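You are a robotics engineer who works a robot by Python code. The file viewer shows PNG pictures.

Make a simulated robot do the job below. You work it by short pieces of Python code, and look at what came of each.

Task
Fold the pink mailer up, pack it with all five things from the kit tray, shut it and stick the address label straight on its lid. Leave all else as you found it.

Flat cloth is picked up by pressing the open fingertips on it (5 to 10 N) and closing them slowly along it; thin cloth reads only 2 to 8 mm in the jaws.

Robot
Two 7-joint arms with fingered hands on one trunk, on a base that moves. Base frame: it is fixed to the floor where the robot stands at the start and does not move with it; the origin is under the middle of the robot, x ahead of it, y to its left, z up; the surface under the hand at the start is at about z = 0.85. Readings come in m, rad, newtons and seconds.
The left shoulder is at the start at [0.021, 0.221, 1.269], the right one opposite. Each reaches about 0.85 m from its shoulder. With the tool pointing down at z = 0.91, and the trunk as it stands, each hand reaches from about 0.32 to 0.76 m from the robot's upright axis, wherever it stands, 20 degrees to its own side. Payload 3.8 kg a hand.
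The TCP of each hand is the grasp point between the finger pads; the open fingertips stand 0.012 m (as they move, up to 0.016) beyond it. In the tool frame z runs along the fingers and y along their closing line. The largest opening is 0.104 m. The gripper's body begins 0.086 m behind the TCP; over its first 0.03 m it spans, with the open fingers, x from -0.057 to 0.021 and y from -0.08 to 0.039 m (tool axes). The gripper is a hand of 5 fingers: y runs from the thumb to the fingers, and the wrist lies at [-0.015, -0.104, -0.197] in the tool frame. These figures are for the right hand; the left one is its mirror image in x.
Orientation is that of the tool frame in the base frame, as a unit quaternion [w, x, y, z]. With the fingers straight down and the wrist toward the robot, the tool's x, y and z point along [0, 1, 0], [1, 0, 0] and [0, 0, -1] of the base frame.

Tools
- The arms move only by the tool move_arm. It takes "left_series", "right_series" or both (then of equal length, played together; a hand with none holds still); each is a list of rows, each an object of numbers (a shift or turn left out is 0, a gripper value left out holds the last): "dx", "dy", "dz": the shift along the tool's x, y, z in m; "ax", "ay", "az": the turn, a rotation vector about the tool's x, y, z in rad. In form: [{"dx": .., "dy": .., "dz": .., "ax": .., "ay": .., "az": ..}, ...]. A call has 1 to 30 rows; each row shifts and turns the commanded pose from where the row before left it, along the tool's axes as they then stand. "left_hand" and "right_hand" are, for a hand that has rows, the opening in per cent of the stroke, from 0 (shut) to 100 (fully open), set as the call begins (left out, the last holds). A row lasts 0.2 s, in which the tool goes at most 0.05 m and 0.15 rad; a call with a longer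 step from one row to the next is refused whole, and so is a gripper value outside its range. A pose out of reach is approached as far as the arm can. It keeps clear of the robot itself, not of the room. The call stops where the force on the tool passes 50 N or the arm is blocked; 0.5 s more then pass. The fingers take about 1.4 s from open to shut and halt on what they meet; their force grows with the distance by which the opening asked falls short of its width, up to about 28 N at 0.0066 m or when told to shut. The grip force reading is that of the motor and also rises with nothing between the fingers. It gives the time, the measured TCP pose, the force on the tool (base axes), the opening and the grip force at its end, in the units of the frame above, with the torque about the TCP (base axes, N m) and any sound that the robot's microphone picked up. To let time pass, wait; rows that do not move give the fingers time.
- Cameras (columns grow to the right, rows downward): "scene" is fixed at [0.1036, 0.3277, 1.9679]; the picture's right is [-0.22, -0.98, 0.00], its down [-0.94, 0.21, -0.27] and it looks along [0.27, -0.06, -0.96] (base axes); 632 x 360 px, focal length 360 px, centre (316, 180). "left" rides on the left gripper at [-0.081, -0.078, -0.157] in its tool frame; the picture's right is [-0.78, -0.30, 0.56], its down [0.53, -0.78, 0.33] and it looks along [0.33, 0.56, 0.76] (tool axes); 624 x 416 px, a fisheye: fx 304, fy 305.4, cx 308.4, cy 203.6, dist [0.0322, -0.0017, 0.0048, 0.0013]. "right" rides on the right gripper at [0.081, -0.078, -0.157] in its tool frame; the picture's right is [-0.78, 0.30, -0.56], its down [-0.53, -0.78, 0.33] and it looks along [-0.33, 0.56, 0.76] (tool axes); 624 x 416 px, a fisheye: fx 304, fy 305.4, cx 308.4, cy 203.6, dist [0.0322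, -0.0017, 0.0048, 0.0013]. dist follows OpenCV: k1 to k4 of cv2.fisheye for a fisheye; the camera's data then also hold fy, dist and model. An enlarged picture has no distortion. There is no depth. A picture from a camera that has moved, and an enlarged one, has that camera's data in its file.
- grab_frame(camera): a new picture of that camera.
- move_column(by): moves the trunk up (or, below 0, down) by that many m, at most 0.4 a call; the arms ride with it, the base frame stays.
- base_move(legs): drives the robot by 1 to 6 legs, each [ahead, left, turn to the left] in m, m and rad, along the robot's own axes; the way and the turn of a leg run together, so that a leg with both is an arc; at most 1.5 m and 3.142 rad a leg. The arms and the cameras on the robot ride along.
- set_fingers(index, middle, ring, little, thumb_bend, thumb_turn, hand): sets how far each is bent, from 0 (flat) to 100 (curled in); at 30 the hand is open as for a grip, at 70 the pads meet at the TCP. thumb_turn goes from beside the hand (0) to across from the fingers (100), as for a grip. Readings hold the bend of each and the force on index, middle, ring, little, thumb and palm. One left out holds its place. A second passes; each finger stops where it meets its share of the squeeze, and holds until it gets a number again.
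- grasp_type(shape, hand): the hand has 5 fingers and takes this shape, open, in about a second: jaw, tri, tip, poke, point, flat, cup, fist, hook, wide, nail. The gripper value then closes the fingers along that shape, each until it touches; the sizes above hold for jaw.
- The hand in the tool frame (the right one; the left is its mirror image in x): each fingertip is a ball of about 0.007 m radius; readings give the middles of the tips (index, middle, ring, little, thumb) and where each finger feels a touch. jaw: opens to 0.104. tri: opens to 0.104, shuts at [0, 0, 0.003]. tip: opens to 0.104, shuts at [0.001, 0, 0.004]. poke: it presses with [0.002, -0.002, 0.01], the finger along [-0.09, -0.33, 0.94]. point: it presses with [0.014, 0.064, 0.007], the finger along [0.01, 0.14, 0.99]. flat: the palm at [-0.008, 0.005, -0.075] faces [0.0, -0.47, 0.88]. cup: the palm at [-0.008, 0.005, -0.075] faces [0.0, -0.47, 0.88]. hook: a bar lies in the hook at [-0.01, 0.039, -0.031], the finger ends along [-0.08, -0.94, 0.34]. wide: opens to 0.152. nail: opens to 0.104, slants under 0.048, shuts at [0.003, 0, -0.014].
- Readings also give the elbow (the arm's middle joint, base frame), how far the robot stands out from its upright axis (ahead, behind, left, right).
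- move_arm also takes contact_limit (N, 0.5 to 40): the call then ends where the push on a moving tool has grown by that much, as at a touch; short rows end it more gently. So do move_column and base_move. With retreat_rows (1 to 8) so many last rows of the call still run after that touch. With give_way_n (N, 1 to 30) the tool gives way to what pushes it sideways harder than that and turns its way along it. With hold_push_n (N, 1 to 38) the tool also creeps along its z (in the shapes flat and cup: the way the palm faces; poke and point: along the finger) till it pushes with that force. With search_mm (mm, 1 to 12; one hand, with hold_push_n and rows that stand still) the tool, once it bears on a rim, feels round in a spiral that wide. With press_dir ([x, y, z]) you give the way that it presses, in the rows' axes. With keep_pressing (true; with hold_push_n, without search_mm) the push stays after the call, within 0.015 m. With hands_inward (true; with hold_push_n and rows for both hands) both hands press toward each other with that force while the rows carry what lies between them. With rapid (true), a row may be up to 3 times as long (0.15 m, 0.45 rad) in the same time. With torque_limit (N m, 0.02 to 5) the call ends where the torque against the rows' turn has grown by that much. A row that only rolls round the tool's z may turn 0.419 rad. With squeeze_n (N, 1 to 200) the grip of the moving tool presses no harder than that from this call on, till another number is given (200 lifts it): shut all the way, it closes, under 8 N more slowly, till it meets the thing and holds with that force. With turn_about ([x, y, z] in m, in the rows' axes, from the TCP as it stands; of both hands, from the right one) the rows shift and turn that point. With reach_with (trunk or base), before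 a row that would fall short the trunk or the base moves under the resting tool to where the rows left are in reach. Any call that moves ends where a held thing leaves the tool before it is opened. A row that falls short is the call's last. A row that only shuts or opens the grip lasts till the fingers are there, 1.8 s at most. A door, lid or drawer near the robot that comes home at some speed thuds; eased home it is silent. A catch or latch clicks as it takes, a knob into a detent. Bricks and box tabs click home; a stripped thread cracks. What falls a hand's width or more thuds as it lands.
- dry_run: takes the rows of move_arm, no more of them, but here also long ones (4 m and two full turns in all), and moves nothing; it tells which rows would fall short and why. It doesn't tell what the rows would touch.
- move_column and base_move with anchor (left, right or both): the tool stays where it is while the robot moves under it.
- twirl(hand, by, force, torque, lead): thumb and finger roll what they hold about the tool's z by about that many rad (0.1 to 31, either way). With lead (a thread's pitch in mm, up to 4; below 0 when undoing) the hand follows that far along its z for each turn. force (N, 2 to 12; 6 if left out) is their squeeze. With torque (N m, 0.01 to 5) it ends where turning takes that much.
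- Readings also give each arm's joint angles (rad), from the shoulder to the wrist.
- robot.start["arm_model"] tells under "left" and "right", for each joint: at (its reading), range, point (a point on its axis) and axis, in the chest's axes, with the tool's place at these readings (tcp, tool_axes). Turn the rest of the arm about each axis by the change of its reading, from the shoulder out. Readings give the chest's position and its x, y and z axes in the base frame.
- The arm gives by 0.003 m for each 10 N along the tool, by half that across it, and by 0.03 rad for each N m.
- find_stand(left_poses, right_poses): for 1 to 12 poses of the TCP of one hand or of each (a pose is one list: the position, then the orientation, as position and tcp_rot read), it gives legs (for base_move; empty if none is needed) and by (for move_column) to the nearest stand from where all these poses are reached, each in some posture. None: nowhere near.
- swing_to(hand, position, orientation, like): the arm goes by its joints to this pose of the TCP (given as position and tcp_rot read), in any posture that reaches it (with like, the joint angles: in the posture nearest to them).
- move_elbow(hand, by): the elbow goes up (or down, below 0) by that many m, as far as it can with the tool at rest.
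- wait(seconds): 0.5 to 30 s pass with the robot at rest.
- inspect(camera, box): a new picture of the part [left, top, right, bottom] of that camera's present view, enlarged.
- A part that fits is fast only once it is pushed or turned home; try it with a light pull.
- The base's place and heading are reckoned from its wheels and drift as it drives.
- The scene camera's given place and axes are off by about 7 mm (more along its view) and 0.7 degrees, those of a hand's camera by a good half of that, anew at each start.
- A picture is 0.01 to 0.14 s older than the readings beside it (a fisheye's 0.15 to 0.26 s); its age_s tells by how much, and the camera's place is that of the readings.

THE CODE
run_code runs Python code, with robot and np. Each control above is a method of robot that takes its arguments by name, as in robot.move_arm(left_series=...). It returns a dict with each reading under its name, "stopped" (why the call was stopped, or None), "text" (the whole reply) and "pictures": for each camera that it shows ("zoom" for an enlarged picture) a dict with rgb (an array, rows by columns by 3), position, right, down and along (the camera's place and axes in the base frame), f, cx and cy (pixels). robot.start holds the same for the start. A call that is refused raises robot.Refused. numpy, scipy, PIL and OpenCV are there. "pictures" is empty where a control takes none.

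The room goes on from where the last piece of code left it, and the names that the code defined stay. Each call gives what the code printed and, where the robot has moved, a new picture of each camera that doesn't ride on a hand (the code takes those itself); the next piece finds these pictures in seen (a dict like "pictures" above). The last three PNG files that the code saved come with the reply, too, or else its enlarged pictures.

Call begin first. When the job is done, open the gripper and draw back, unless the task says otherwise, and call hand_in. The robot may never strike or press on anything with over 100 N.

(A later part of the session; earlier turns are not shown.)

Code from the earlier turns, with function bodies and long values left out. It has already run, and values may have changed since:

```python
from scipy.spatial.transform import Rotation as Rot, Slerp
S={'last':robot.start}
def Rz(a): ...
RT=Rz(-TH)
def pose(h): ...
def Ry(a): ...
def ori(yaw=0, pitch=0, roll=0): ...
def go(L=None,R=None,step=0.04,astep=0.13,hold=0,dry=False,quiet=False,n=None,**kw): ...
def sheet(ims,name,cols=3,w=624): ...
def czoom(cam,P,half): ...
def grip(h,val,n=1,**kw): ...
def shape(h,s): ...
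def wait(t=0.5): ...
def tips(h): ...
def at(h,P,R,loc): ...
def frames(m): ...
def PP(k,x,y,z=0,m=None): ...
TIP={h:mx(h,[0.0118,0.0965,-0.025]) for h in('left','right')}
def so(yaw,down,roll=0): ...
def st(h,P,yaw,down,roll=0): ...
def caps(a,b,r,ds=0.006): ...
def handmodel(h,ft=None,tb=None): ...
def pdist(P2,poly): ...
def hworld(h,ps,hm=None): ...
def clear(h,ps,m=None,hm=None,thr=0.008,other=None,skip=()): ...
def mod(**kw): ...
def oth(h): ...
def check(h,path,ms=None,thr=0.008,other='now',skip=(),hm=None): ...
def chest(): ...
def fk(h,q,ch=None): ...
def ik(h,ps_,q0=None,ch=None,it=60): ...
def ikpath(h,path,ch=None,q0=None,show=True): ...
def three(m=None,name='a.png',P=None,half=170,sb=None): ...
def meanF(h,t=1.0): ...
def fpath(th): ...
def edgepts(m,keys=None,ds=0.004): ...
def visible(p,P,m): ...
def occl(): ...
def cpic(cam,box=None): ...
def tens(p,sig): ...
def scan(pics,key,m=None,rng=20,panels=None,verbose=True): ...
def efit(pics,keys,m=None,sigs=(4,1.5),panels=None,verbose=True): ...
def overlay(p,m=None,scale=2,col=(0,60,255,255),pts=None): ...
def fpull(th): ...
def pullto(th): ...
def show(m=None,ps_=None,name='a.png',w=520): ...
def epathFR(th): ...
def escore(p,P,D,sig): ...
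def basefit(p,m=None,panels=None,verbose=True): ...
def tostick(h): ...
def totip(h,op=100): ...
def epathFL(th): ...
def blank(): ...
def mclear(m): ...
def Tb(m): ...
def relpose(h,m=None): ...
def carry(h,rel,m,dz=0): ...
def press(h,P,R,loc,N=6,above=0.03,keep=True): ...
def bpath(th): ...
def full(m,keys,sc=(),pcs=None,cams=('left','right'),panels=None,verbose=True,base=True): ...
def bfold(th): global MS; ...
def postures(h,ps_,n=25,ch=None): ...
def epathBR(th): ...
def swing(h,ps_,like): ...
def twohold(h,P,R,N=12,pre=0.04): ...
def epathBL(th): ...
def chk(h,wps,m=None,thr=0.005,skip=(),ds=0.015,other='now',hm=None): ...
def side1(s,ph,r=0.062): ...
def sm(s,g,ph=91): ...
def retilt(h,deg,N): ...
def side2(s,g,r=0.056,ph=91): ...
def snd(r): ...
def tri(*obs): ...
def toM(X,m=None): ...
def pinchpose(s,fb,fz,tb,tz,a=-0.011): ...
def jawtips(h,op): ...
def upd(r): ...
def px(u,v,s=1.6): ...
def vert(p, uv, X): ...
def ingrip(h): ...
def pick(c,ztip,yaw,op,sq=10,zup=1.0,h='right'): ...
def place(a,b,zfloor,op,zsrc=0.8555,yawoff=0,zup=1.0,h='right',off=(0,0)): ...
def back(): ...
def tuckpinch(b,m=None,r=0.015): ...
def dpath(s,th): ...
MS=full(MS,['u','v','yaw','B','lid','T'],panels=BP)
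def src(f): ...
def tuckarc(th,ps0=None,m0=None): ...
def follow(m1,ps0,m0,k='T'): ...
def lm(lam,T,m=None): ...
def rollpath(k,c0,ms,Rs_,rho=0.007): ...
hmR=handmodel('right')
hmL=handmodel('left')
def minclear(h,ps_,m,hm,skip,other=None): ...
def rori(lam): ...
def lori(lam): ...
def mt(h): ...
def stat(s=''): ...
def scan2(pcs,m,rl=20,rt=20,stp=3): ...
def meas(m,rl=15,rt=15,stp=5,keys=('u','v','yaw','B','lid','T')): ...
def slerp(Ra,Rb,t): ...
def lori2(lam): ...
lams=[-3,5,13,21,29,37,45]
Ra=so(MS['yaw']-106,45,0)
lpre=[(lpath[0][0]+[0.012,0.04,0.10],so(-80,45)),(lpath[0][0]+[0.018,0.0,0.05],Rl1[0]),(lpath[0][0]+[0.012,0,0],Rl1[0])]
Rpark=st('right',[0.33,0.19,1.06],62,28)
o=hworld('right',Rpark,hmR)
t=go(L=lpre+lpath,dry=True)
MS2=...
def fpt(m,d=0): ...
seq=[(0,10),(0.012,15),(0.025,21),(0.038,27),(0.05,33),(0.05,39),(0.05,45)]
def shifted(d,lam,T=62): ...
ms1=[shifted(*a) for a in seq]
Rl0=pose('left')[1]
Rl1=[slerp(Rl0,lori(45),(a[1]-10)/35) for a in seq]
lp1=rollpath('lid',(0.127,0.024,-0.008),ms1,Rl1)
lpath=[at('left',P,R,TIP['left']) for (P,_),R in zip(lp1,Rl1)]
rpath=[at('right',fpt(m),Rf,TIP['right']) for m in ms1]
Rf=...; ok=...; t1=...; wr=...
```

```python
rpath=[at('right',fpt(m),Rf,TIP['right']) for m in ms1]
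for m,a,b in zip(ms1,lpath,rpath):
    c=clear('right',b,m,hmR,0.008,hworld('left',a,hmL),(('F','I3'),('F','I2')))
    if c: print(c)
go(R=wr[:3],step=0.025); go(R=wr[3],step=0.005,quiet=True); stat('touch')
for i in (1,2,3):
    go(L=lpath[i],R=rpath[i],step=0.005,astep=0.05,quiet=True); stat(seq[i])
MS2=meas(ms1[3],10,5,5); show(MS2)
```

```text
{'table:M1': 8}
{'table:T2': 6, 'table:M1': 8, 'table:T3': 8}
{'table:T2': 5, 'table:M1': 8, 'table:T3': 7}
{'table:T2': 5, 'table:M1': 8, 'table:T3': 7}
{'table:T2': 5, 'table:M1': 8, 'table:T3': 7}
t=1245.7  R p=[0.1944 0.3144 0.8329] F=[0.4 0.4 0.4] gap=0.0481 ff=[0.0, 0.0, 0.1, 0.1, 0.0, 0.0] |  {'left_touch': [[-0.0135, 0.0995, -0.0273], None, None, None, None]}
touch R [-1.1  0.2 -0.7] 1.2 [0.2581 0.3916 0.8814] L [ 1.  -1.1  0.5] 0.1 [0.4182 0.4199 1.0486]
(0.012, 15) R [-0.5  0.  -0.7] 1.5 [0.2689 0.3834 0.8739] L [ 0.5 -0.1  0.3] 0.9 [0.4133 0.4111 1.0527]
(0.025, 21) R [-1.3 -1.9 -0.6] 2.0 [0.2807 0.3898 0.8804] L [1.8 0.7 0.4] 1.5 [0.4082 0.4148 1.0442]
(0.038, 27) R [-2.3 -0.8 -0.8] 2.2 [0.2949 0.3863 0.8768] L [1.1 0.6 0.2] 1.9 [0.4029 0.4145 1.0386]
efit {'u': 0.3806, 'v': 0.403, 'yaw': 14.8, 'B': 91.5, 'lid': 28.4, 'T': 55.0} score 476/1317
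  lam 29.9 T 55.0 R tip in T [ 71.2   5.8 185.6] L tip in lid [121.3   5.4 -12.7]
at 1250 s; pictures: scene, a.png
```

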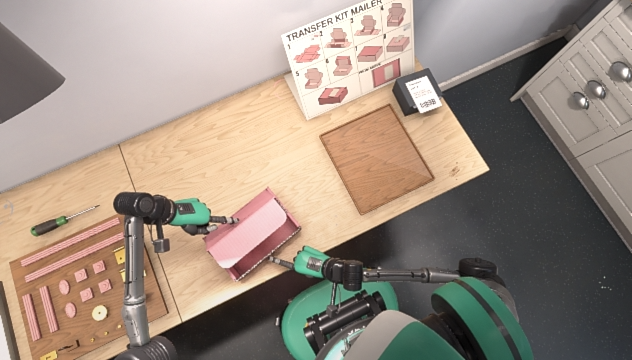

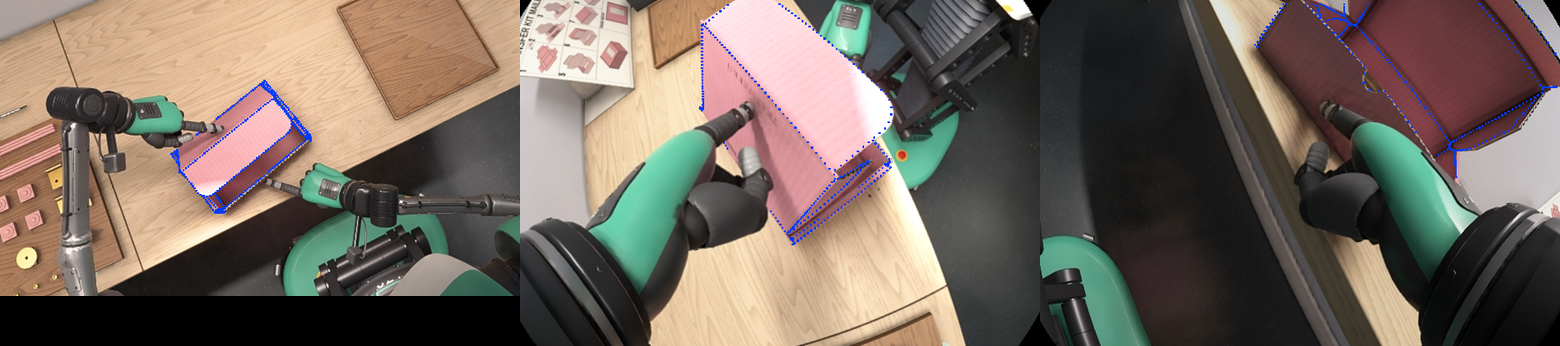

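```python
MS2=efit(S['pcs'],['u','v','yaw','z','pitch','B','lid','T'],MS2,sigs=(2.5,1.5))
MS.update(MS2); MS['z']=0.852; MS['pitch']=0
lam0=MS['B']+MS['lid']-90
def loc(k,h,m=None): return (np.linalg.inv(frames(m or MS)[k])@np.r_[tips(h)[0],1])[:3]
print(lam0,loc('lid','left'),loc('F','right'))
def lori(lam): return Rz(MS['yaw'])@Ry(np.interp(lam,[40,85],[22,0]))@so(-85,np.interp(lam,[40,85],[58,55]))
lams=[lam0,35,41,47]
ms1=[lm(a,60) for a in lams]; Rl0=pose('left')[1]
Rl1=[slerp(Rl0,lori(47),(a-lam0)/(47-lam0)) for a in lams]
c0=loc('lid','left'); tl=mt('left')
lp1=rollpath('lid',c0,ms1,Rl1)
lpath=[at('left',P,R,tl) for (P,_),R in zip(lp1,Rl1)]
o=hworld('right',pose('right'))
for m,a in zip(ms1,lpath): print(clear('left',a,m,hmL,0.008,o,(('lid','I3'),)),clear('right',pose('right'),m,None,0.015,None,(('F','I3'),('F','I2'),'table')))
t=go(L=lpath[1:],dry=True)
if 'every row' in t:
    for a,ps_ in zip(lams[1:],lpath[1:]):
        go(L=ps_,step=0.005,astep=0.05,quiet=True); stat(a)
    MS2=meas(ms1[-1],10,5,5); show(MS2)
```

```text
efit {'u': 0.3817, 'v': 0.4026, 'yaw': 14.3, 'z': 0.8553, 'pitch': -2.0, 'B': 90.4, 'lid': 27.3, 'T': 60.6} score 510/1320
27.735694202839312 [ 0.1228  0.0063 -0.0059] [ 0.0255 -0.0057 -0.0108]
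{} {}
{} {}
{} {}
{} {}
DRY every row is in reach
35 R [-2.6  0.3 -0.9] 2.1 [0.2964 0.3848 0.878 ] L [1.1 0.2 1. ] 1.6 [0.3872 0.4151 1.0302]
41 R [-2.5 -0.  -1.5] 2.6 [0.2973 0.3845 0.8782] L [0.6 0.4 2. ] 1.5 [0.3792 0.411  1.0229]
47 R [-2.3 -0.1 -1.7] 1.7 [0.2993 0.386  0.884 ] L [-0.1  0.   1. ] 1.5 [0.3754 0.4106 1.0121]
efit {'u': 0.3867, 'v': 0.4027, 'yaw': 15.6, 'B': 93.8, 'lid': 44.2, 'T': 62.4} score 448/1158
  lam 47.9 T 62.4 R tip in T [ 96.2   7.4 115.9] L tip in lid [116.3  10.6  -9.7]
at 1256 s; pictures: scene, a.png
```

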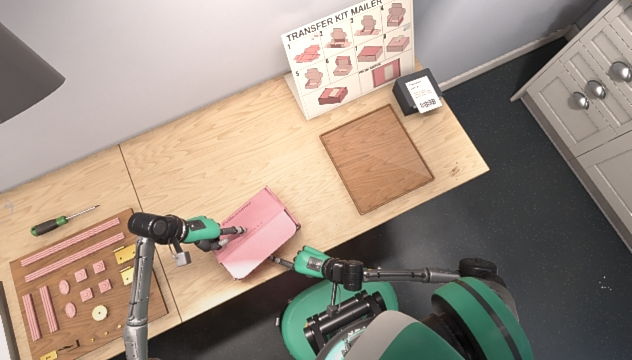

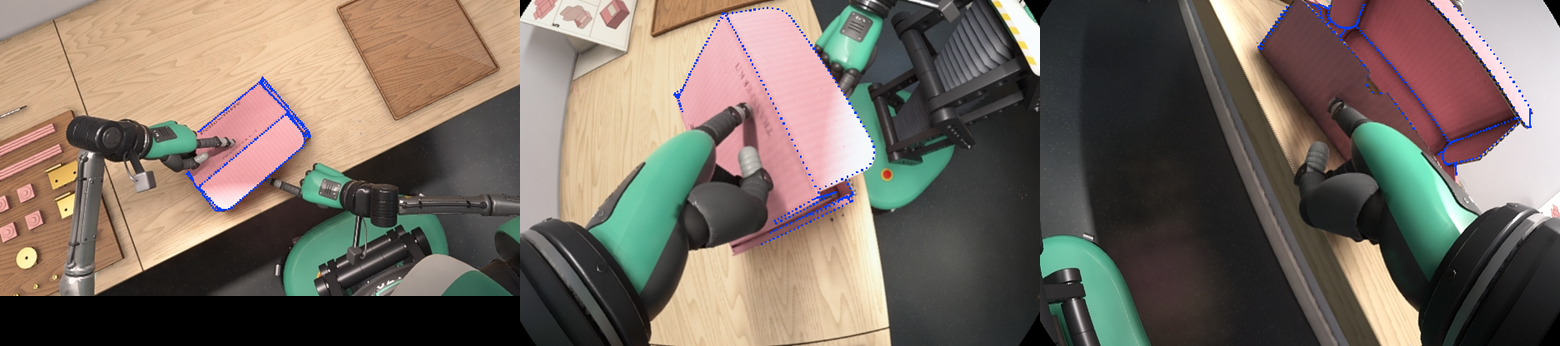

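```python
MS.update(MS2); lam0=MS['B']+MS['lid']-90
def rori2(ang): return so(MS['yaw']+np.interp(ang,[110,150,170],[45,40,35]),np.interp(ang,[110,150,170],[38,32,28]))
Ts=[62,70,78,86,94,101]
msT=[lm(lam0,t) for t in Ts]; Rr=[rori2(lam0+t) for t in Ts]
rp=rollpath('T',(0.052,0.0,-0.008),msT,Rr); print([np.round(c*1000).tolist() for _,c in rp])
rpath=[at('right',P,R,TIP['right']) for (P,_),R in zip(rp,Rr)]
o=hworld('left',pose('left'))
check('right',rpath,msT,thr=0.012,other=o,skip=(('T','I3'),))
p,R=pose('right'); Ym=Rz(MS['yaw'])
w0=(p+Ym@[-0.025,0,0.004],R)
wr=[w0,at('right',PP('base',-0.128,-0.02,0.08),so(MS['yaw']+48,22),TIP['right']),at('right',PP('base',-0.128,-0.02,0.17),so(MS['yaw']+52,26),TIP['right']),
    at('right',rp[0][0]+[0,0,0.022],Rr[0],TIP['right']),at('right',rp[0][0]+[0,0,0.008],Rr[0],TIP['right'])]
chk('right',wr[:1],thr=0.004,skip=(('F','I3'),('F','I2')))
ok=chk('right',wr,thr=0.008,skip=(('F','I3'),('F','I2'),'table')); t=go(R=wr+rpath,dry=True)
```

```text
[[52.0, 0.0, -8.0], [51.0, -0.0, -8.0], [50.0, -0.0, -8.0], [49.0, -0.0, -8.0], [49.0, -0.0, -8.0], [48.0, 0.0, -8.0]]
  4 {'T:I2': 12}
  5 {'T:I2': 11}
chk right clear
chk right clear
DRY every row is in reach
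at 1257 s; pictures: scene
```

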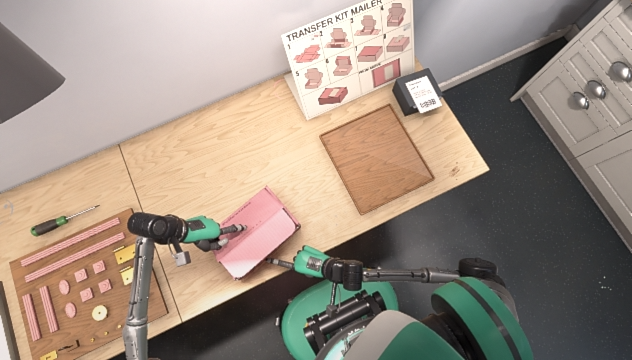

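```python
go(R=wr[0],step=0.004,quiet=True); stat('off')
MS2=meas(MS,0)
d=np.hypot(MS2['u']-MS['u'],MS2['v']-MS['v']); print('moved',d)
if d<0.009:
    go(R=wr[1:4],step=0.025,quiet=True); stat('above')
    MS2=meas(MS2,5,5,5)
show(MS2)
```

```text
off R [ 0.7 -0.1  0.1] 0.0 [0.2713 0.3806 0.8823] L [ 1.8 -0.8  1.3] 1.4 [0.3718 0.405  1.0166]
efit {'u': 0.3664, 'v': 0.3987, 'yaw': 15.6, 'B': 90.6, 'lid': 41.8, 'T': 60.3} score 511/1280
  lam 42.4 T 60.3 R tip in T [104.    8.2 134.6] L tip in lid [112.2   4.6  -9.9]
moved 0.020638025560112655
at 1259 s; pictures: scene, a.png
```

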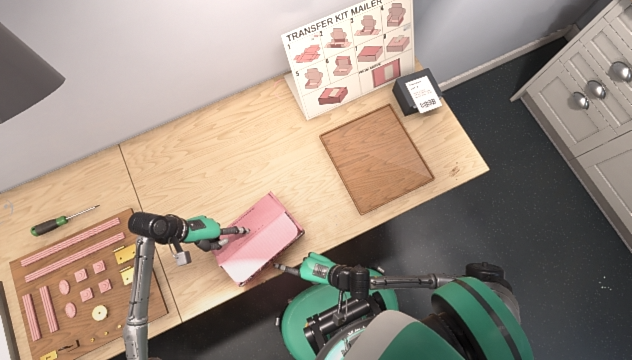

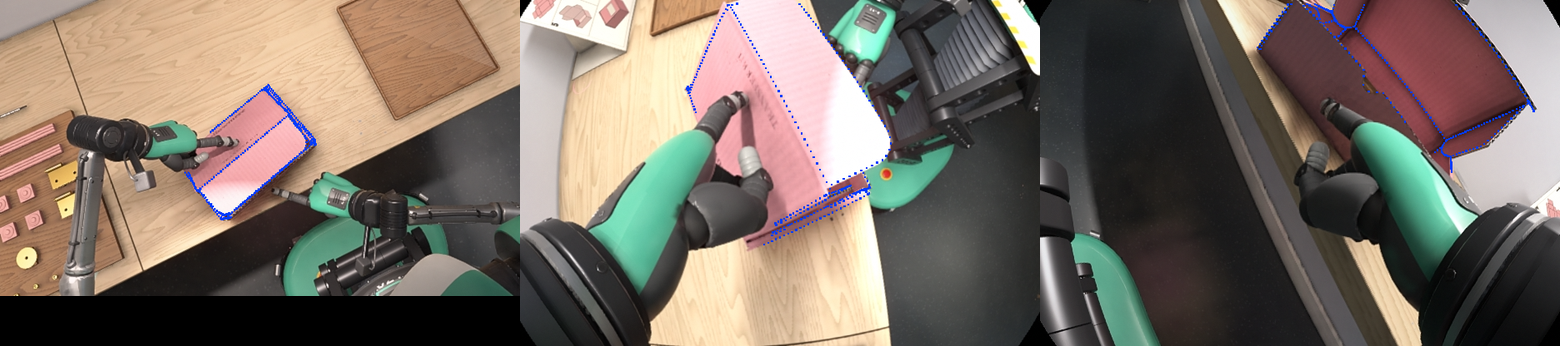

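```python
MS.update(MS2); lam0=MS['B']+MS['lid']-90
P0=PP('T',0.052,0,-0.008)
wr=[at('right',PP('base',-0.132,-0.02,0.08),so(MS['yaw']+52,20),TIP['right']),at('right',PP('base',-0.128,-0.02,0.182),so(MS['yaw']+56,22),TIP['right']),
    at('right',P0+[0,0,0.022],rori2(110),TIP['right'])]
ok=chk('right',wr,thr=0.008,skip=(('F','I3'),('F','I2'),'table')); t=go(R=wr,dry=True)
if ok and 'every row' in t:
    go(R=wr,step=0.025,quiet=True); stat('above')
    MS2=meas(MS2,5,5,5); show(MS2)
```

```text
chk right clear
DRY every row is in reach
above R [1.5 0.8 0.1] 0.0 [0.2909 0.3772 1.0578] L [ 0.7  0.7 -0.1] 0.2 [0.3858 0.4017 1.0172]
efit {'u': 0.3588, 'v': 0.3964, 'yaw': 16.5, 'B': 92.5, 'lid': 30.2, 'T': 61.9} score 476/1120
  lam 32.7 T 61.9 R tip in T [ 62.4   0.9 -11.3] L tip in lid [100.3  -2.5 -10.8]
at 1261 s; pictures: scene, a.png
```

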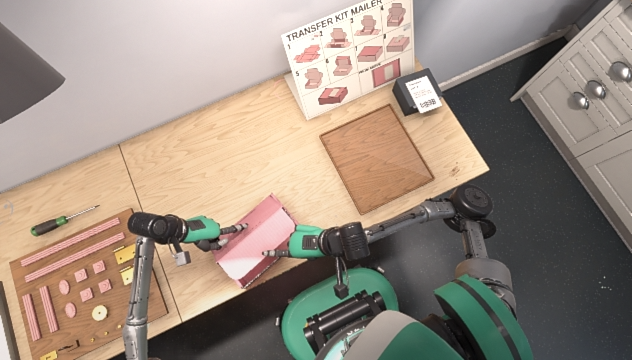

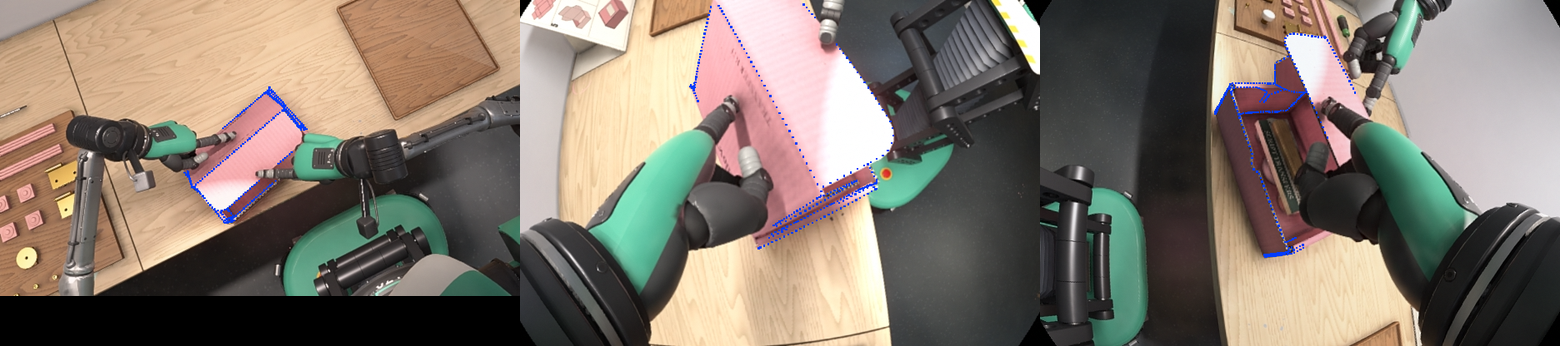

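```python
r=S['last']; print(pose('left')[0], lpath[-1][0], mt('left'), r['left_finger forces'], r.get('left_touch'), r.get('right_touch'), r['left_joint angles'], RT@np.array(r['chest position']))
print(np.degrees(Rot.from_matrix(lpath[-1][1].T@pose('left')[1]).as_rotvec()))
MS.update(MS2)
print(clear('left',pose('left'),MS,None,0.02))
print(clear('right',pose('right'),MS,None,0.02))
z=[czoom('scene',PP('base',0,0,0.08),55), cpic('right')]
sheet(z,'a.png',cols=2,w=780)
```

```text
[0.3571 0.5047 1.0211] [0.3555 0.5032 1.0225] [-0.0059  0.1017 -0.0326] [0.2, 0.0, 0.1, 0.0, 0.0, 0.0] None None [1.068, 0.93, -0.866, 1.641, 1.689, -1.777, -0.529] [-0.072   0.261   1.2421]
[ 0.0949 -0.0651 -0.0122]
{'lid:I3': 3, 'lid:T2': 16, 'lid:I2': 13, 'lid:T3': 15}
{'T:I3': 3, 'T:I2': 16}
at 1261 s; pictures: a.png
```

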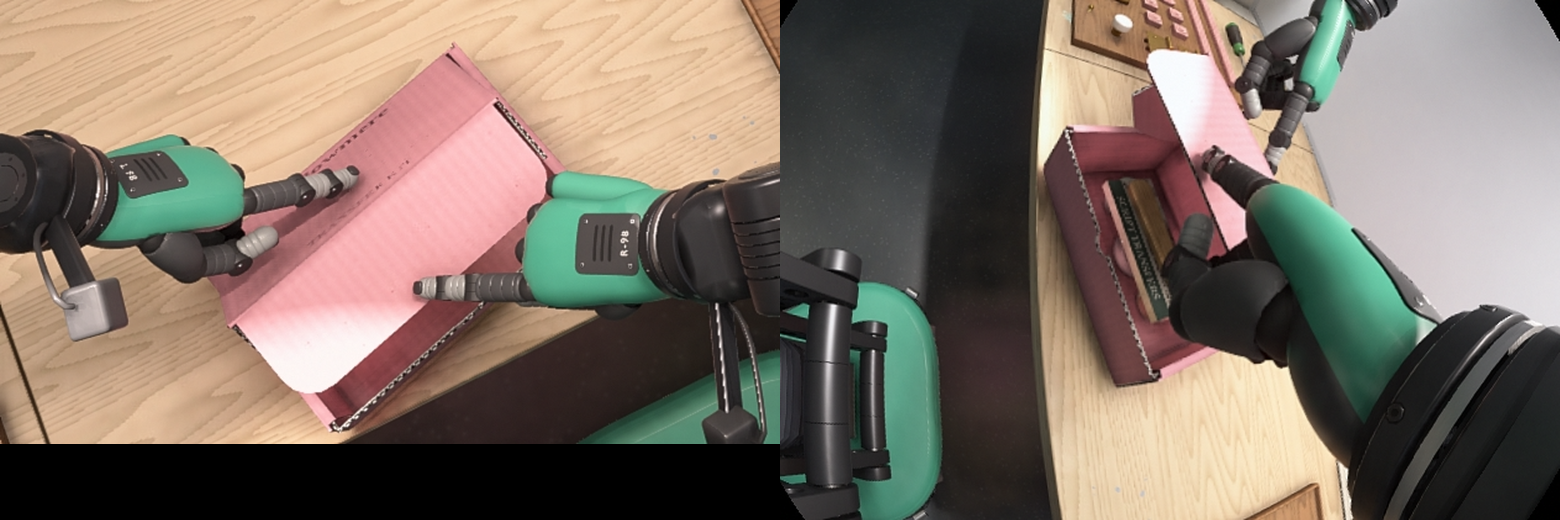

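```python
for i in range(4):
    r=wait(0.5); print(mt('left'),r['left_finger forces'][0],mt('right'),r['right_finger forces'][0])
MS2=meas(MS,5,5,5); show(MS2)
```

```text
[-0.016   0.0962 -0.0252] 1.2 [ 0.0123  0.0984 -0.0268] 0.0
[-0.0093  0.0938 -0.0222] 0.6 [ 0.0123  0.0984 -0.0268] 0.0
[-0.0106  0.1003 -0.0288] 1.0 [ 0.0123  0.0984 -0.0268] 0.1
[-0.015   0.0943 -0.0231] 0.7 [ 0.0123  0.0984 -0.0268] 0.0
efit {'u': 0.3575, 'v': 0.3967, 'yaw': 16.8, 'B': 92.3, 'lid': 36.0, 'T': 62.2} score 459/1084
  lam 38.3 T 62.2 R tip in T [ 44.8   2.5 -22.6] L tip in lid [103.8   7.5 -10.3]
at 1264 s; pictures: scene, a.png
```

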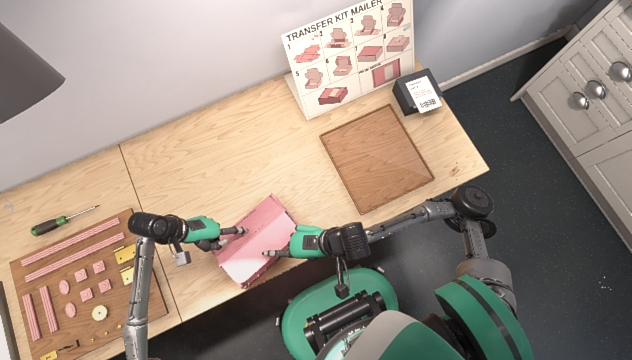

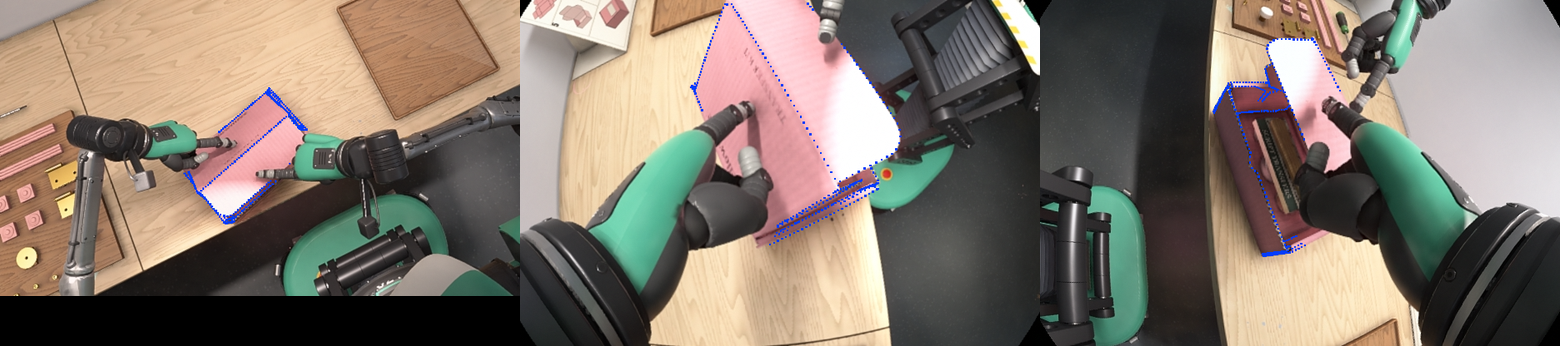

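```python
MS.update(MS2); MS['B']=91
LT=[(36,62),(38,70),(40,78),(41,86)]
msT=[lm(*a) for a in LT]; Rr=[rori2(a[0]+a[1]) for a in LT]
rp=rollpath('T',(0.050,0.0,-0.007),msT,Rr); print([np.round(c*1000).tolist() for _,c in rp])
rpath=[at('right',P,R,TIP['right']) for (P,_),R in zip(rp,Rr)]
check('right',rpath,msT,thr=0.008,skip=(('T','I3'),))
t=go(R=rpath,dry=True)
if 'every row' in t:
    go(R=rpath,step=0.007,astep=0.06,quiet=True,hold=1); stat('T86')
    MS2=meas(msT[-1],10,15,5); show(MS2)
```

```text
[[50.0, 0.0, -7.0], [49.0, -0.0, -7.0], [48.0, -0.0, -7.0], [47.0, -0.0, -7.0]]
DRY every row is in reach
T86 R [-0.9  0.8  2.1] 1.8 [0.2924 0.3814 1.0194] L [-0.2 -0.5 -0.2] 0.0 [0.3757 0.4042 1.0158]
efit {'u': 0.3564, 'v': 0.3978, 'yaw': 16.8, 'B': 92.4, 'lid': 34.2, 'T': 81.5} score 443/1141
  lam 36.6 T 81.5 R tip in T [57.1  2.8 -0.5] L tip in lid [102.6   0.5 -10.8]
at 1268 s; pictures: scene, a.png
```

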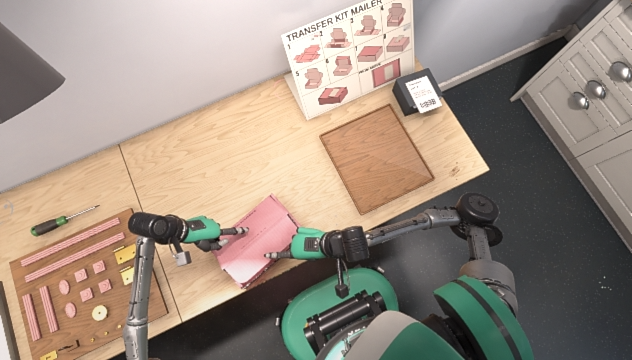

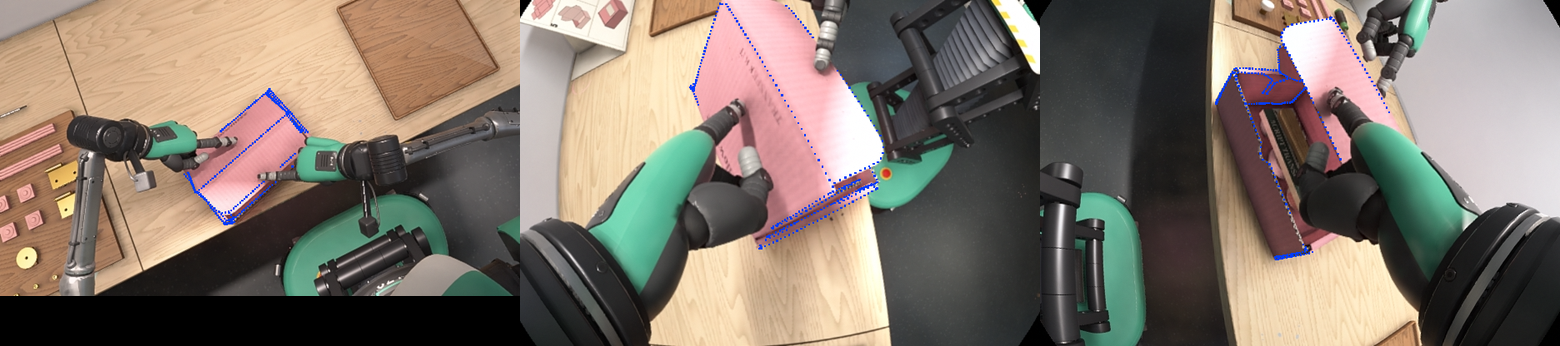

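```python
MS.update(MS2); MS['B']=90.5
def both(LT,cr,cl,step=0.006):
    ms_=[lm(*a) for a in LT]; Rr=[rori2(a[0]+a[1]) for a in LT]; Rl=[lori(max(a[0],47)) for a in LT]
    cr=np.array(cr,float).reshape(-1,3); cl=np.array(cl,float).reshape(-1,3)
    def ip(c,i): return c[0]+(c[-1]-c[0])*i/max(1,len(LT)-1)
    rpath=[at('right',PP('T',*ip(cr,i),m),R,TIP['right']) for i,(m,R) in enumerate(zip(ms_,Rr))]
    lpath=[at('left',PP('lid',*ip(cl,i),m),R,TIP['left']) for i,(m,R) in enumerate(zip(ms_,Rl))]
    ok=True
    for m,a,b in zip(ms_,lpath,rpath):
        c={**clear('left',a,m,hmL,0.005,hworld('right',b,hmR),(('lid','I3'),)),**clear('right',b,m,hmR,0.005,None,(('T','I3'),))}
        if c: print(c); ok=False
    t=go(L=lpath,R=rpath,dry=True)
    if ok and 'short' not in t:
        go(L=lpath,R=rpath,step=step,astep=0.06,quiet=True,hold=1); stat(LT[-1])
    return ms_[-1]
m=both([(41,87),(43,92),(45,96),(47,100)],[(0.048,0,-0.006),(0.046,0,-0.005)],[(0.102,0.003,-0.006)])
MS2=meas(m,10,15,5); show(MS2)
```

```text
DRY every row is in reach
(47, 100) R [-3.  -0.4  0.3] 2.6 [0.2925 0.3888 0.9988] L [ 1.  -0.9  2.3] 2.1 [0.3595 0.4014 1.0023]
efit {'u': 0.3686, 'v': 0.397, 'yaw': 17.8, 'B': 91.2, 'lid': 50.0, 'T': 76.4} score 385/1003
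  lam 51.2 T 76.4 R tip in T [39.9 15.5 -4.1] L tip in lid [110.8   7.   -7.4]
at 1271 s; pictures: scene, a.png
```

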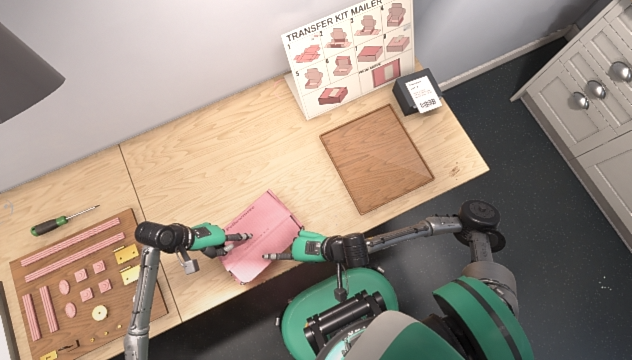

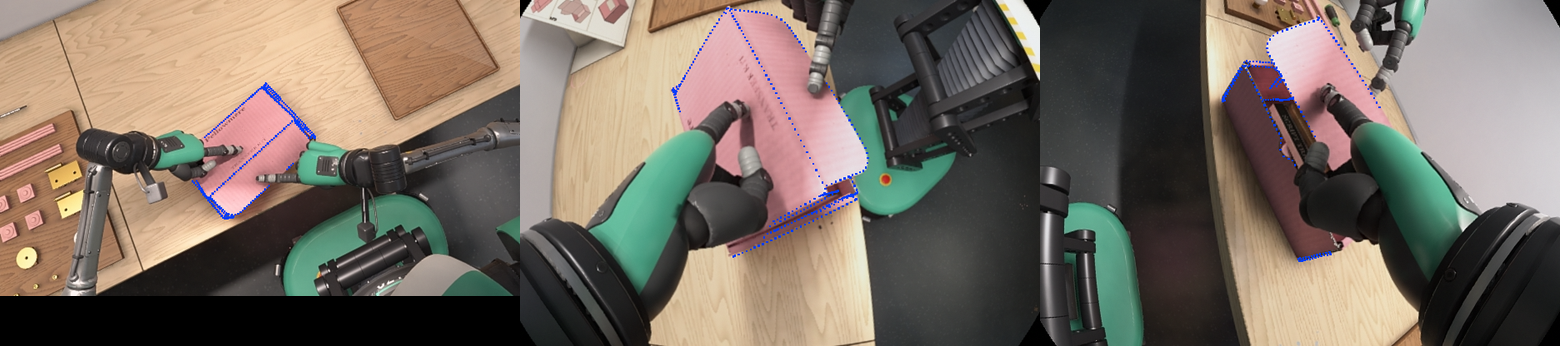

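```python
MS.update(MS2); MS['B']=90
m=both([(48,76),(40,68),(32,62)],[(0.043,0.008,-0.008),(0.043,0.008,-0.012)],[(0.108,0.005,-0.008)],step=0.008)
p,R=pose('right'); go(R=(p+[-0.015,-0.02,0.07],None),step=0.02,quiet=True)
Rl=pose('left')[1]
lams=[25,18,10,3]
lp=[at('left',PP('lid',0.112,0.02,-0.008,lm(a,62)),slerp(Rl,so(MS['yaw']-106,48),(32-a)/29),TIP['left']) for a in lams]
check('left',lp,[lm(a,62) for a in lams],thr=0.004,skip=(('lid','I3'),))
t=go(L=lp,dry=True)
if 'short' not in t:
    go(L=lp,step=0.008,astep=0.08,quiet=True); stat('up')
    p,R=pose('left'); go(L=(p+[0,0.03,0.10],None),step=0.02,quiet=True)
MS2=meas(lm(18,64),15,10,5); show(MS2)
```

```text
DRY every row is in reach
(32, 62) R [0.2 0.8 0.6] 0.0 [0.3236 0.3903 1.0589] L [-0.6  0.5  0.5] 0.0 [0.3903 0.4122 1.0195]
  3 {'lid:I2': 3}
DRY every row is in reach
up R [-0.3  0.3  0.2] 0.0 [0.3073 0.3702 1.1321] L [ 0.2  0.6 -0.2] 0.0 [0.4383 0.4401 1.0384]
efit {'u': 0.3786, 'v': 0.3947, 'yaw': 19.3, 'B': 90.7, 'lid': 36.2, 'T': 59.7} score 530/1280
  lam 36.9 T 59.7 R tip in T [ 50.6  -1.9 -92. ] L tip in lid [ 167.2   49.9 -129.8]
at 1281 s; pictures: scene, a.png
```

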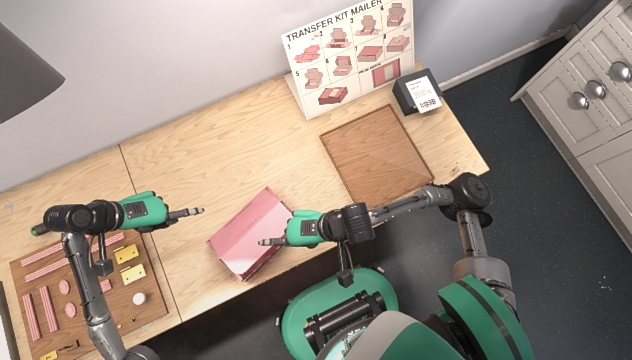

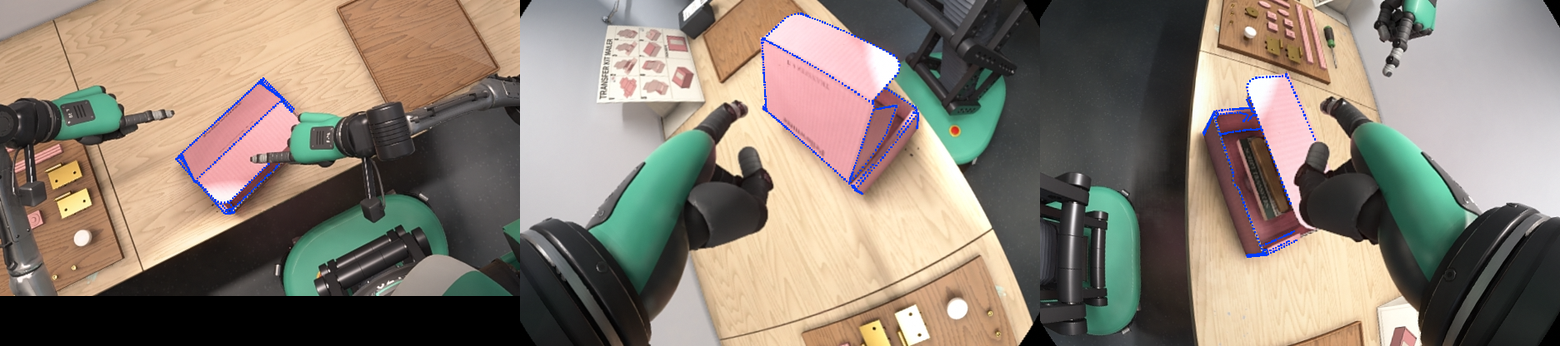

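```python
MS.update(MS2)
wr=[(pose('right')[0]+[0.03,-0.10,0.03],None)]
chk('right',wr); go(R=wr,quiet=True)
shape('right','jaw'); r=grip('right',48,n=2); print(r['right_fingertips'],r['right_finger_gap'])
shape('left','jaw'); r=grip('left',0,n=2,squeeze_n=22); print(r['left_fingertips'],r['left_finger forces'])
hmR=handmodel('right'); hmL=handmodel('left')
FTR_=np.array(S['last']['right_fingertips'])
def fork(m,r=0.045,b=0.0,zt=-0.009,zf=-0.008):
    fr=frames(m); Li=np.linalg.inv(fr['lid']); t=(Li@fr['T']@[r,b,zt,1])[:3]
    d=(FTR_[0]+FTR_[1])/2-FTR_[4]; L=np.hypot(d[1],d[2])
    f=np.array([t[0]-np.sqrt(L*L-(t[2]-zf)**2),b,zf])
    Pt=(fr['lid']@np.r_[t,1])[:3]; Pf=(fr['lid']@np.r_[f,1])[:3]; e=Rz(-m['yaw'])@(Pf-Pt)
    pit=np.degrees(np.arctan2(e[2],e[0])-np.arctan2(-d[2],d[1]))
    R=ori(m['yaw'],pit); return at('right',Pt,R,FTR_[4]),pit,f[0]
LT=[(37,60),(42,72),(47,84),(52,95),(57,103),(62,105),(66,104),(70,101)]
rs=[0.047,0.046,0.045,0.044,0.043,0.042,0.042,0.042]
rpath=[]
for a,r_ in zip(LT,rs):
    m=lm(*a); ps_,pit,fx=fork(m,r_); rpath.append(ps_)
    print(a,'pitch %.0f fx %.3f'%(pit,fx),np.round(ps_[0],3),clear('right',ps_,m,hmR,0.006))
rpre=[(rpath[0][0]+[0,0,0.07],rpath[0][1]),(rpath[0][0]+[0,0,0.012],rpath[0][1])]
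chk('right',rpre); go(R=rpre+rpath,dry=True)
FTL_=np.array(S['last']['left_fingertips'])
for yw,pt,ro in ((-105,30,0),(-110,35,0),(-110,25,0),(-115,30,0),(-100,30,-15),(-100,30,15),(-90,25,-20)):
    R=ori(MS['yaw']+yw,pt,ro); ps_=at('left',PP('B',0.028,0.0,-0.009),R,FTL_[0])
    t=go(L=[(ps_[0]+[0.01,0.0,0.12],R),ps_],dry=True,quiet=True)
    print(yw,pt,ro,clear('left',ps_,MS,hmL,0.012,hworld('right',rpath[0],hmR)),np.round(ps_[0]+R@[0.015,-0.104,-0.197],2),t[:90])
```

```text
chk right clear
[[0.0063, 0.0324, 0.0041], [-0.0112, 0.0318, 0.0046], [-0.027, 0.0333, 0.0007], [-0.0429, 0.0357, -0.012], [0.0004, -0.0321, 0.0024]] 0.0497
[[-0.0047, 0.0459, 0.0058], [0.0117, 0.0013, 0.0024], [0.027, 0.021, -0.0002], [0.0413, 0.0278, -0.0121], [-0.0022, 0.007, -0.002]] [0.0, 0.0, 0.1, 0.0, 0.0, 0.1]
(37, 60) pitch -9 fx 0.132 [0.351 0.385 1.046] {'lid:R3': 3, 'lid:I3': 0, 'lid:M3': 0, 'T:T3': 0}
(42, 72) pitch 2 fx 0.128 [0.344 0.382 1.031] {'lid:R3': 3, 'lid:I3': 0, 'lid:M3': 0, 'T:T3': 0}
(47, 84) pitch 11 fx 0.123 [0.339 0.381 1.015] {'lid:R3': 3, 'lid:I3': 0, 'lid:M3': 0, 'T:T3': 0}
(52, 95) pitch 18 fx 0.115 [0.338 0.381 0.999] {'lid:R3': 3, 'lid:I3': 0, 'lid:M3': 0, 'T:T3': 0}
(57, 103) pitch 22 fx 0.108 [0.338 0.38  0.985] {'lid:R3': 3, 'lid:I3': 0, 'lid:M3': 0, 'T:T3': 0}
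(62, 105) pitch 25 fx 0.106 [0.336 0.38  0.974] {'lid:R3': 3, 'lid:I3': 0, 'lid:M3': 0, 'T:T3': 0}
(66, 104) pitch 29 fx 0.106 [0.332 0.378 0.966] {'lid:R3': 3, 'lid:I3': 0, 'lid:M3': 0, 'T:T3': 0}
(70, 101) pitch 33 fx 0.109 [0.328 0.377 0.958] {'lid:R3': 3, 'lid:I3': 0, 'lid:M3': 0, 'T:T3': 0}
chk right clear
DRY every row is in reach
-105 30 0 {'B:I3': 1, 'B:I1': 3, 'B:I2': 1, 'B:T3': 12, 'lid:I1': 5, 'lid:I2': 9, 'table:T2': 12, 'table:M3': 3, 'table:T3': 8} [0.46 0.65 0.98] every row is in reach
-110 35 0 {'B:I3': 1, 'B:I1': 6, 'B:I2': 2, 'lid:I1': 10, 'table:T2': 6, 'table:M3': -1, 'table:T3': 5} [0.48 0.66 0.96] every row is in reach
-110 25 0 {'B:I3': 1, 'B:I1': 4, 'B:I2': 1, 'lid:I1': 6, 'lid:I2': 8, 'table:M3': 6, 'table:T3': 12} [0.48 0.64 1.  ] every row is in reach
-115 30 0 {'B:I3': 1, 'B:I1': 7, 'B:I2': 2, 'lid:I1': 10, 'lid:I2': 12, 'table:T2': 12, 'table:M3': 3, 'table:T3': 8} [0.5  0.65 0.98] every row is in reach
-100 30 -15 {'base:T3': 12, 'B:T2': 7, 'B:I2': 4, 'B:T3': 6, 'B:I3': 1, 'B:I1': 10, 'table:R3': 7, 'table:T2': 11, 'table:M3': -1, 'table:T3': 8} [0.47 0.66 0.97] every row is in reach
-100 30 15 {'B:palm': -4, 'B:T1': -1, 'B:T2': 10, 'B:I2': -7, 'B:M1': 10, 'B:T3': 12, 'B:I3': -2, 'B:I1': -10, 'eBL:palm': -1, 'eBL:T1': -1, 'lid:palm': -6, 'lid:T1': 1, 'lid:I2': 5, 'lid:M1': 10, 'lid:I1': -9, 'dL:palm': -3, 'dL:T1': 3, 'SL:palm': -1, 'SL:T1': -3, 'rL:palm': -1, 'rL:T1': 0, 'IL:palm': -1, 'IL:T1': 1, 'table:M3': 8, 'table:T3': 9} [0.41 0.65 0.98] every row is in reach
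-90 25 -20 {'base:T3': 11, 'B:M3': 11, 'B:T1': 2, 'B:T2': -2, 'B:I2': 4, 'B:T3': -1, 'B:I3': 1, 'B:I1': 10, 'eBL:T1': 11, 'lid:T1': 7, 'dL:T1': 10, 'table:R3': 6, 'table:M3': 2, 'table:T3': 11} [0.44 0.65 0.99] every row is in reach
at 1291 s; pictures: scene
```

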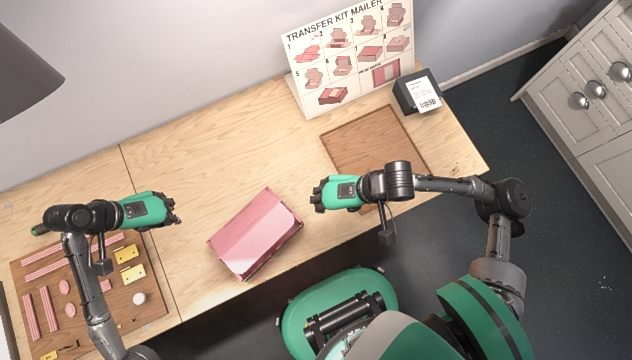

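```python
r=wait(1.0); print(r['left_fingertips'],r['left_finger forces'])
r=grip('left',100,n=3); r=wait(0.5); print(r['left_fingertips'],r['left_finger forces'])
r=grip('left',0,n=3,squeeze_n=22); r=wait(0.5); print(r['left_fingertips'],r['left_finger forces'])
sheet([cpic('left'),cpic('right')],'a.png',cols=2,w=624)
```

```text
[[-0.0069, 0.0121, 0.0048], [0.0106, 0.0013, 0.0045], [0.0274, 0.004, 0.0], [0.042, 0.0054, -0.0127], [-0.001, -0.0035, 0.0024]] [0.0, 0.0, 0.0, 0.0, 0.0, 0.0]
[[-0.0056, 0.0561, 0.0037], [0.0107, 0.0585, 0.0041], [0.0266, 0.0601, 0.0003], [0.0435, 0.058, -0.0186], [0.0002, -0.0594, 0.0012]] [0.0, 0.0, 0.1, 0.1, 0.1, 0.0]
[[-0.0053, 0.0385, 0.008], [0.0097, -0.0043, -0.0001], [0.0278, 0.0248, -0.0003], [0.0424, 0.0265, -0.0118], [-0.0039, 0.0199, -0.0081]] [0.0, 0.0, 0.1, 0.0, 0.0, 0.0]
at 1303 s; pictures: scene, a.png
```

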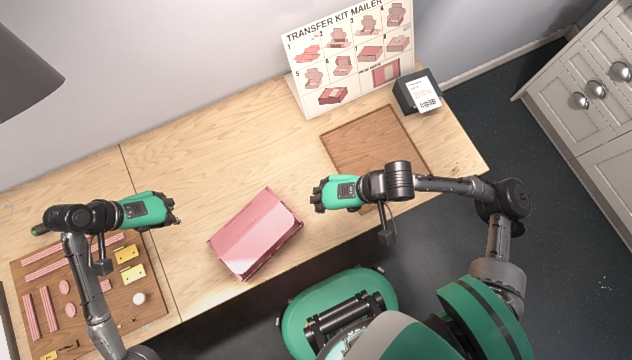

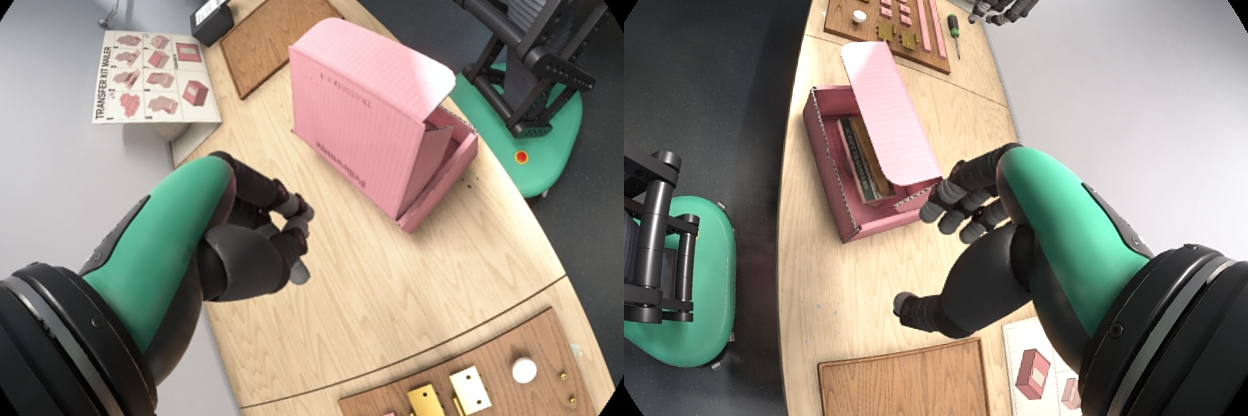

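```python
r=grip('left',40,n=3); r=grip('left',14,n=3); r=wait(0.5); print(r['left_fingertips'],r['left_finger forces'])
r=wait(0.5); print(r['left_fingertips'])
hmL=handmodel('left'); FTL_=np.array(S['last']['left_fingertips'])
for yw,pt,ro in ((-112,28,0),(-112,28,-6),(-108,28,-10),(-115,30,-8),(-110,20,-8)):
    R=ori(MS['yaw']+yw,pt,ro); ps_=at('left',PP('B',0.034,0.003,-0.0085),R,FTL_[0])
    t=go(L=[(ps_[0]+[0.012,0.0,0.12],R),ps_],dry=True,quiet=True)
    print(yw,pt,ro,clear('left',ps_,MS,hmL,0.012,hworld('right',rpath[0],hmR)),np.round(ps_[0]+R@[0.015,-0.104,-0.197],2),t[:90])
```

```text
[[-0.0056, 0.0141, 0.0038], [0.0108, 0.014, 0.0036], [0.0279, 0.0154, 0.0009], [0.043, 0.017, -0.0121], [0.0002, -0.0158, 0.0028]] [0.0, 0.1, 0.1, 0.0, 0.0, 0.0]
[[-0.0056, 0.0141, 0.0038], [0.0108, 0.014, 0.0036], [0.0279, 0.0154, 0.0009], [0.043, 0.017, -0.0121], [0.0002, -0.0158, 0.0028]]
-112 28 0 {'B:I2': -2, 'B:M1': 11, 'B:I3': -1, 'B:I1': -3, 'B:M2': 12, 'lid:I1': -3, 'lid:I2': -2, 'lid:M1': 11, 'lid:M2': 12} [0.49 0.62 1.01] every row is in reach
-112 28 -6 {'B:I3': 0, 'B:I1': 1, 'B:I2': 0, 'lid:I1': 1, 'lid:I2': 3} [0.5  0.62 1.01] every row is in reach
-108 28 -10 {'B:I3': 0, 'B:I1': 4, 'B:I2': 1, 'B:T3': 11, 'lid:I1': 4, 'lid:I2': 5} [0.49 0.62 1.  ] every row is in reach
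-115 30 -8 {'B:I3': 0, 'B:I1': 3, 'B:I2': 0, 'lid:I1': 3, 'lid:I2': 4} [0.51 0.62 1.  ] every row is in reach
-110 20 -8 {'B:I3': 0, 'B:I1': 1, 'B:I2': -1, 'lid:I1': 1, 'lid:I2': 2} [0.5  0.6  1.03] every row is in reach
at 1309 s; pictures: scene
```

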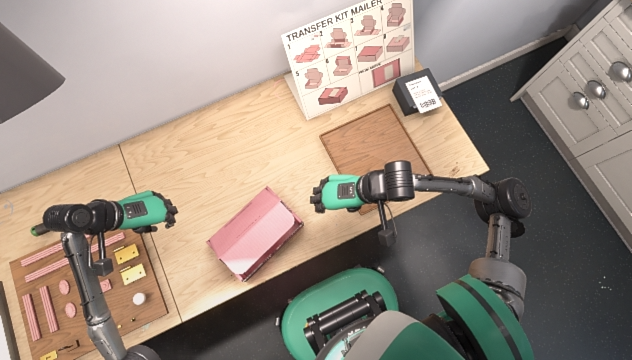

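```python
R=ori(MS['yaw']-109,30,-16); LB_=at('left',PP('B',0.038,0.0,-0.0095),R,FTL_[0])
print(clear('left',LB_,MS,hmL,0.012,hworld('right',rpath[0],hmR)))
wl=[(LB_[0]+[0.0,0.02,0.13],R),(LB_[0]+Rz(MS['yaw'])@[0.014,0,0.06],R),(LB_[0]+Rz(MS['yaw'])@[0.012,0,0.0],R)]
ok=chk('left',wl,thr=0.004); t=go(L=wl+[LB_],dry=True)
if ok and 'short' not in t:
    go(L=wl,step=0.025); go(L=LB_,step=0.004); 
    assert chk('right',rpre)
    go(R=rpre,step=0.025)
    MS2=meas(MS,0); show(MS2)
    print(clear('left',pose('left'),MS2,None,0.006),clear('right',pose('right'),MS2,None,0.012))
```

```text
{'B:I3': 2, 'B:I1': 10, 'B:I2': 3, 'B:T3': 11, 'lid:I1': 10, 'lid:I2': 9}
chk left clear
DRY every row is in reach
t=1313.0  L p=[0.4734 0.4442 0.885 ] F=[ 0.6 -0.2  0.8] gap=0.0151 ff=[0.2, 0.0, 0.0, 0.0, 0.0, 0.0] |  
    left err mm [-1.1  3.3  0. ] deg 0.2
t=1314.2  L p=[0.4644 0.436  0.8839] F=[-0.5 -0.2 -0.8] gap=0.0151 ff=[0.0, 0.0, 0.1, 0.0, 0.1, 0.1] |  
chk right clear
t=1317.0  R p=[0.3491 0.3848 1.0567] F=[ 0.4 -0.1 -0.2] gap=0.0495 ff=[0.0, 0.0, 0.0, 0.0, 0.0, 0.1] |  
efit {'u': 0.3804, 'v': 0.3945, 'yaw': 19.3, 'B': 91.0, 'lid': 35.9, 'T': 60.2} score 293/898
  lam 37.0 T 60.2 R tip in T [-13.2   7.7  -0.8] L tip in lid [-35.6  -0.3  15.5]
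{'B:I3': 0, 'B:I2': 2} {'lid:R3': 7, 'lid:I3': 4, 'lid:M3': 3, 'T:R3': 8, 'T:I3': 5, 'T:M3': 5, 'T:T3': 11}
at 1317 s; pictures: scene, a.png
```

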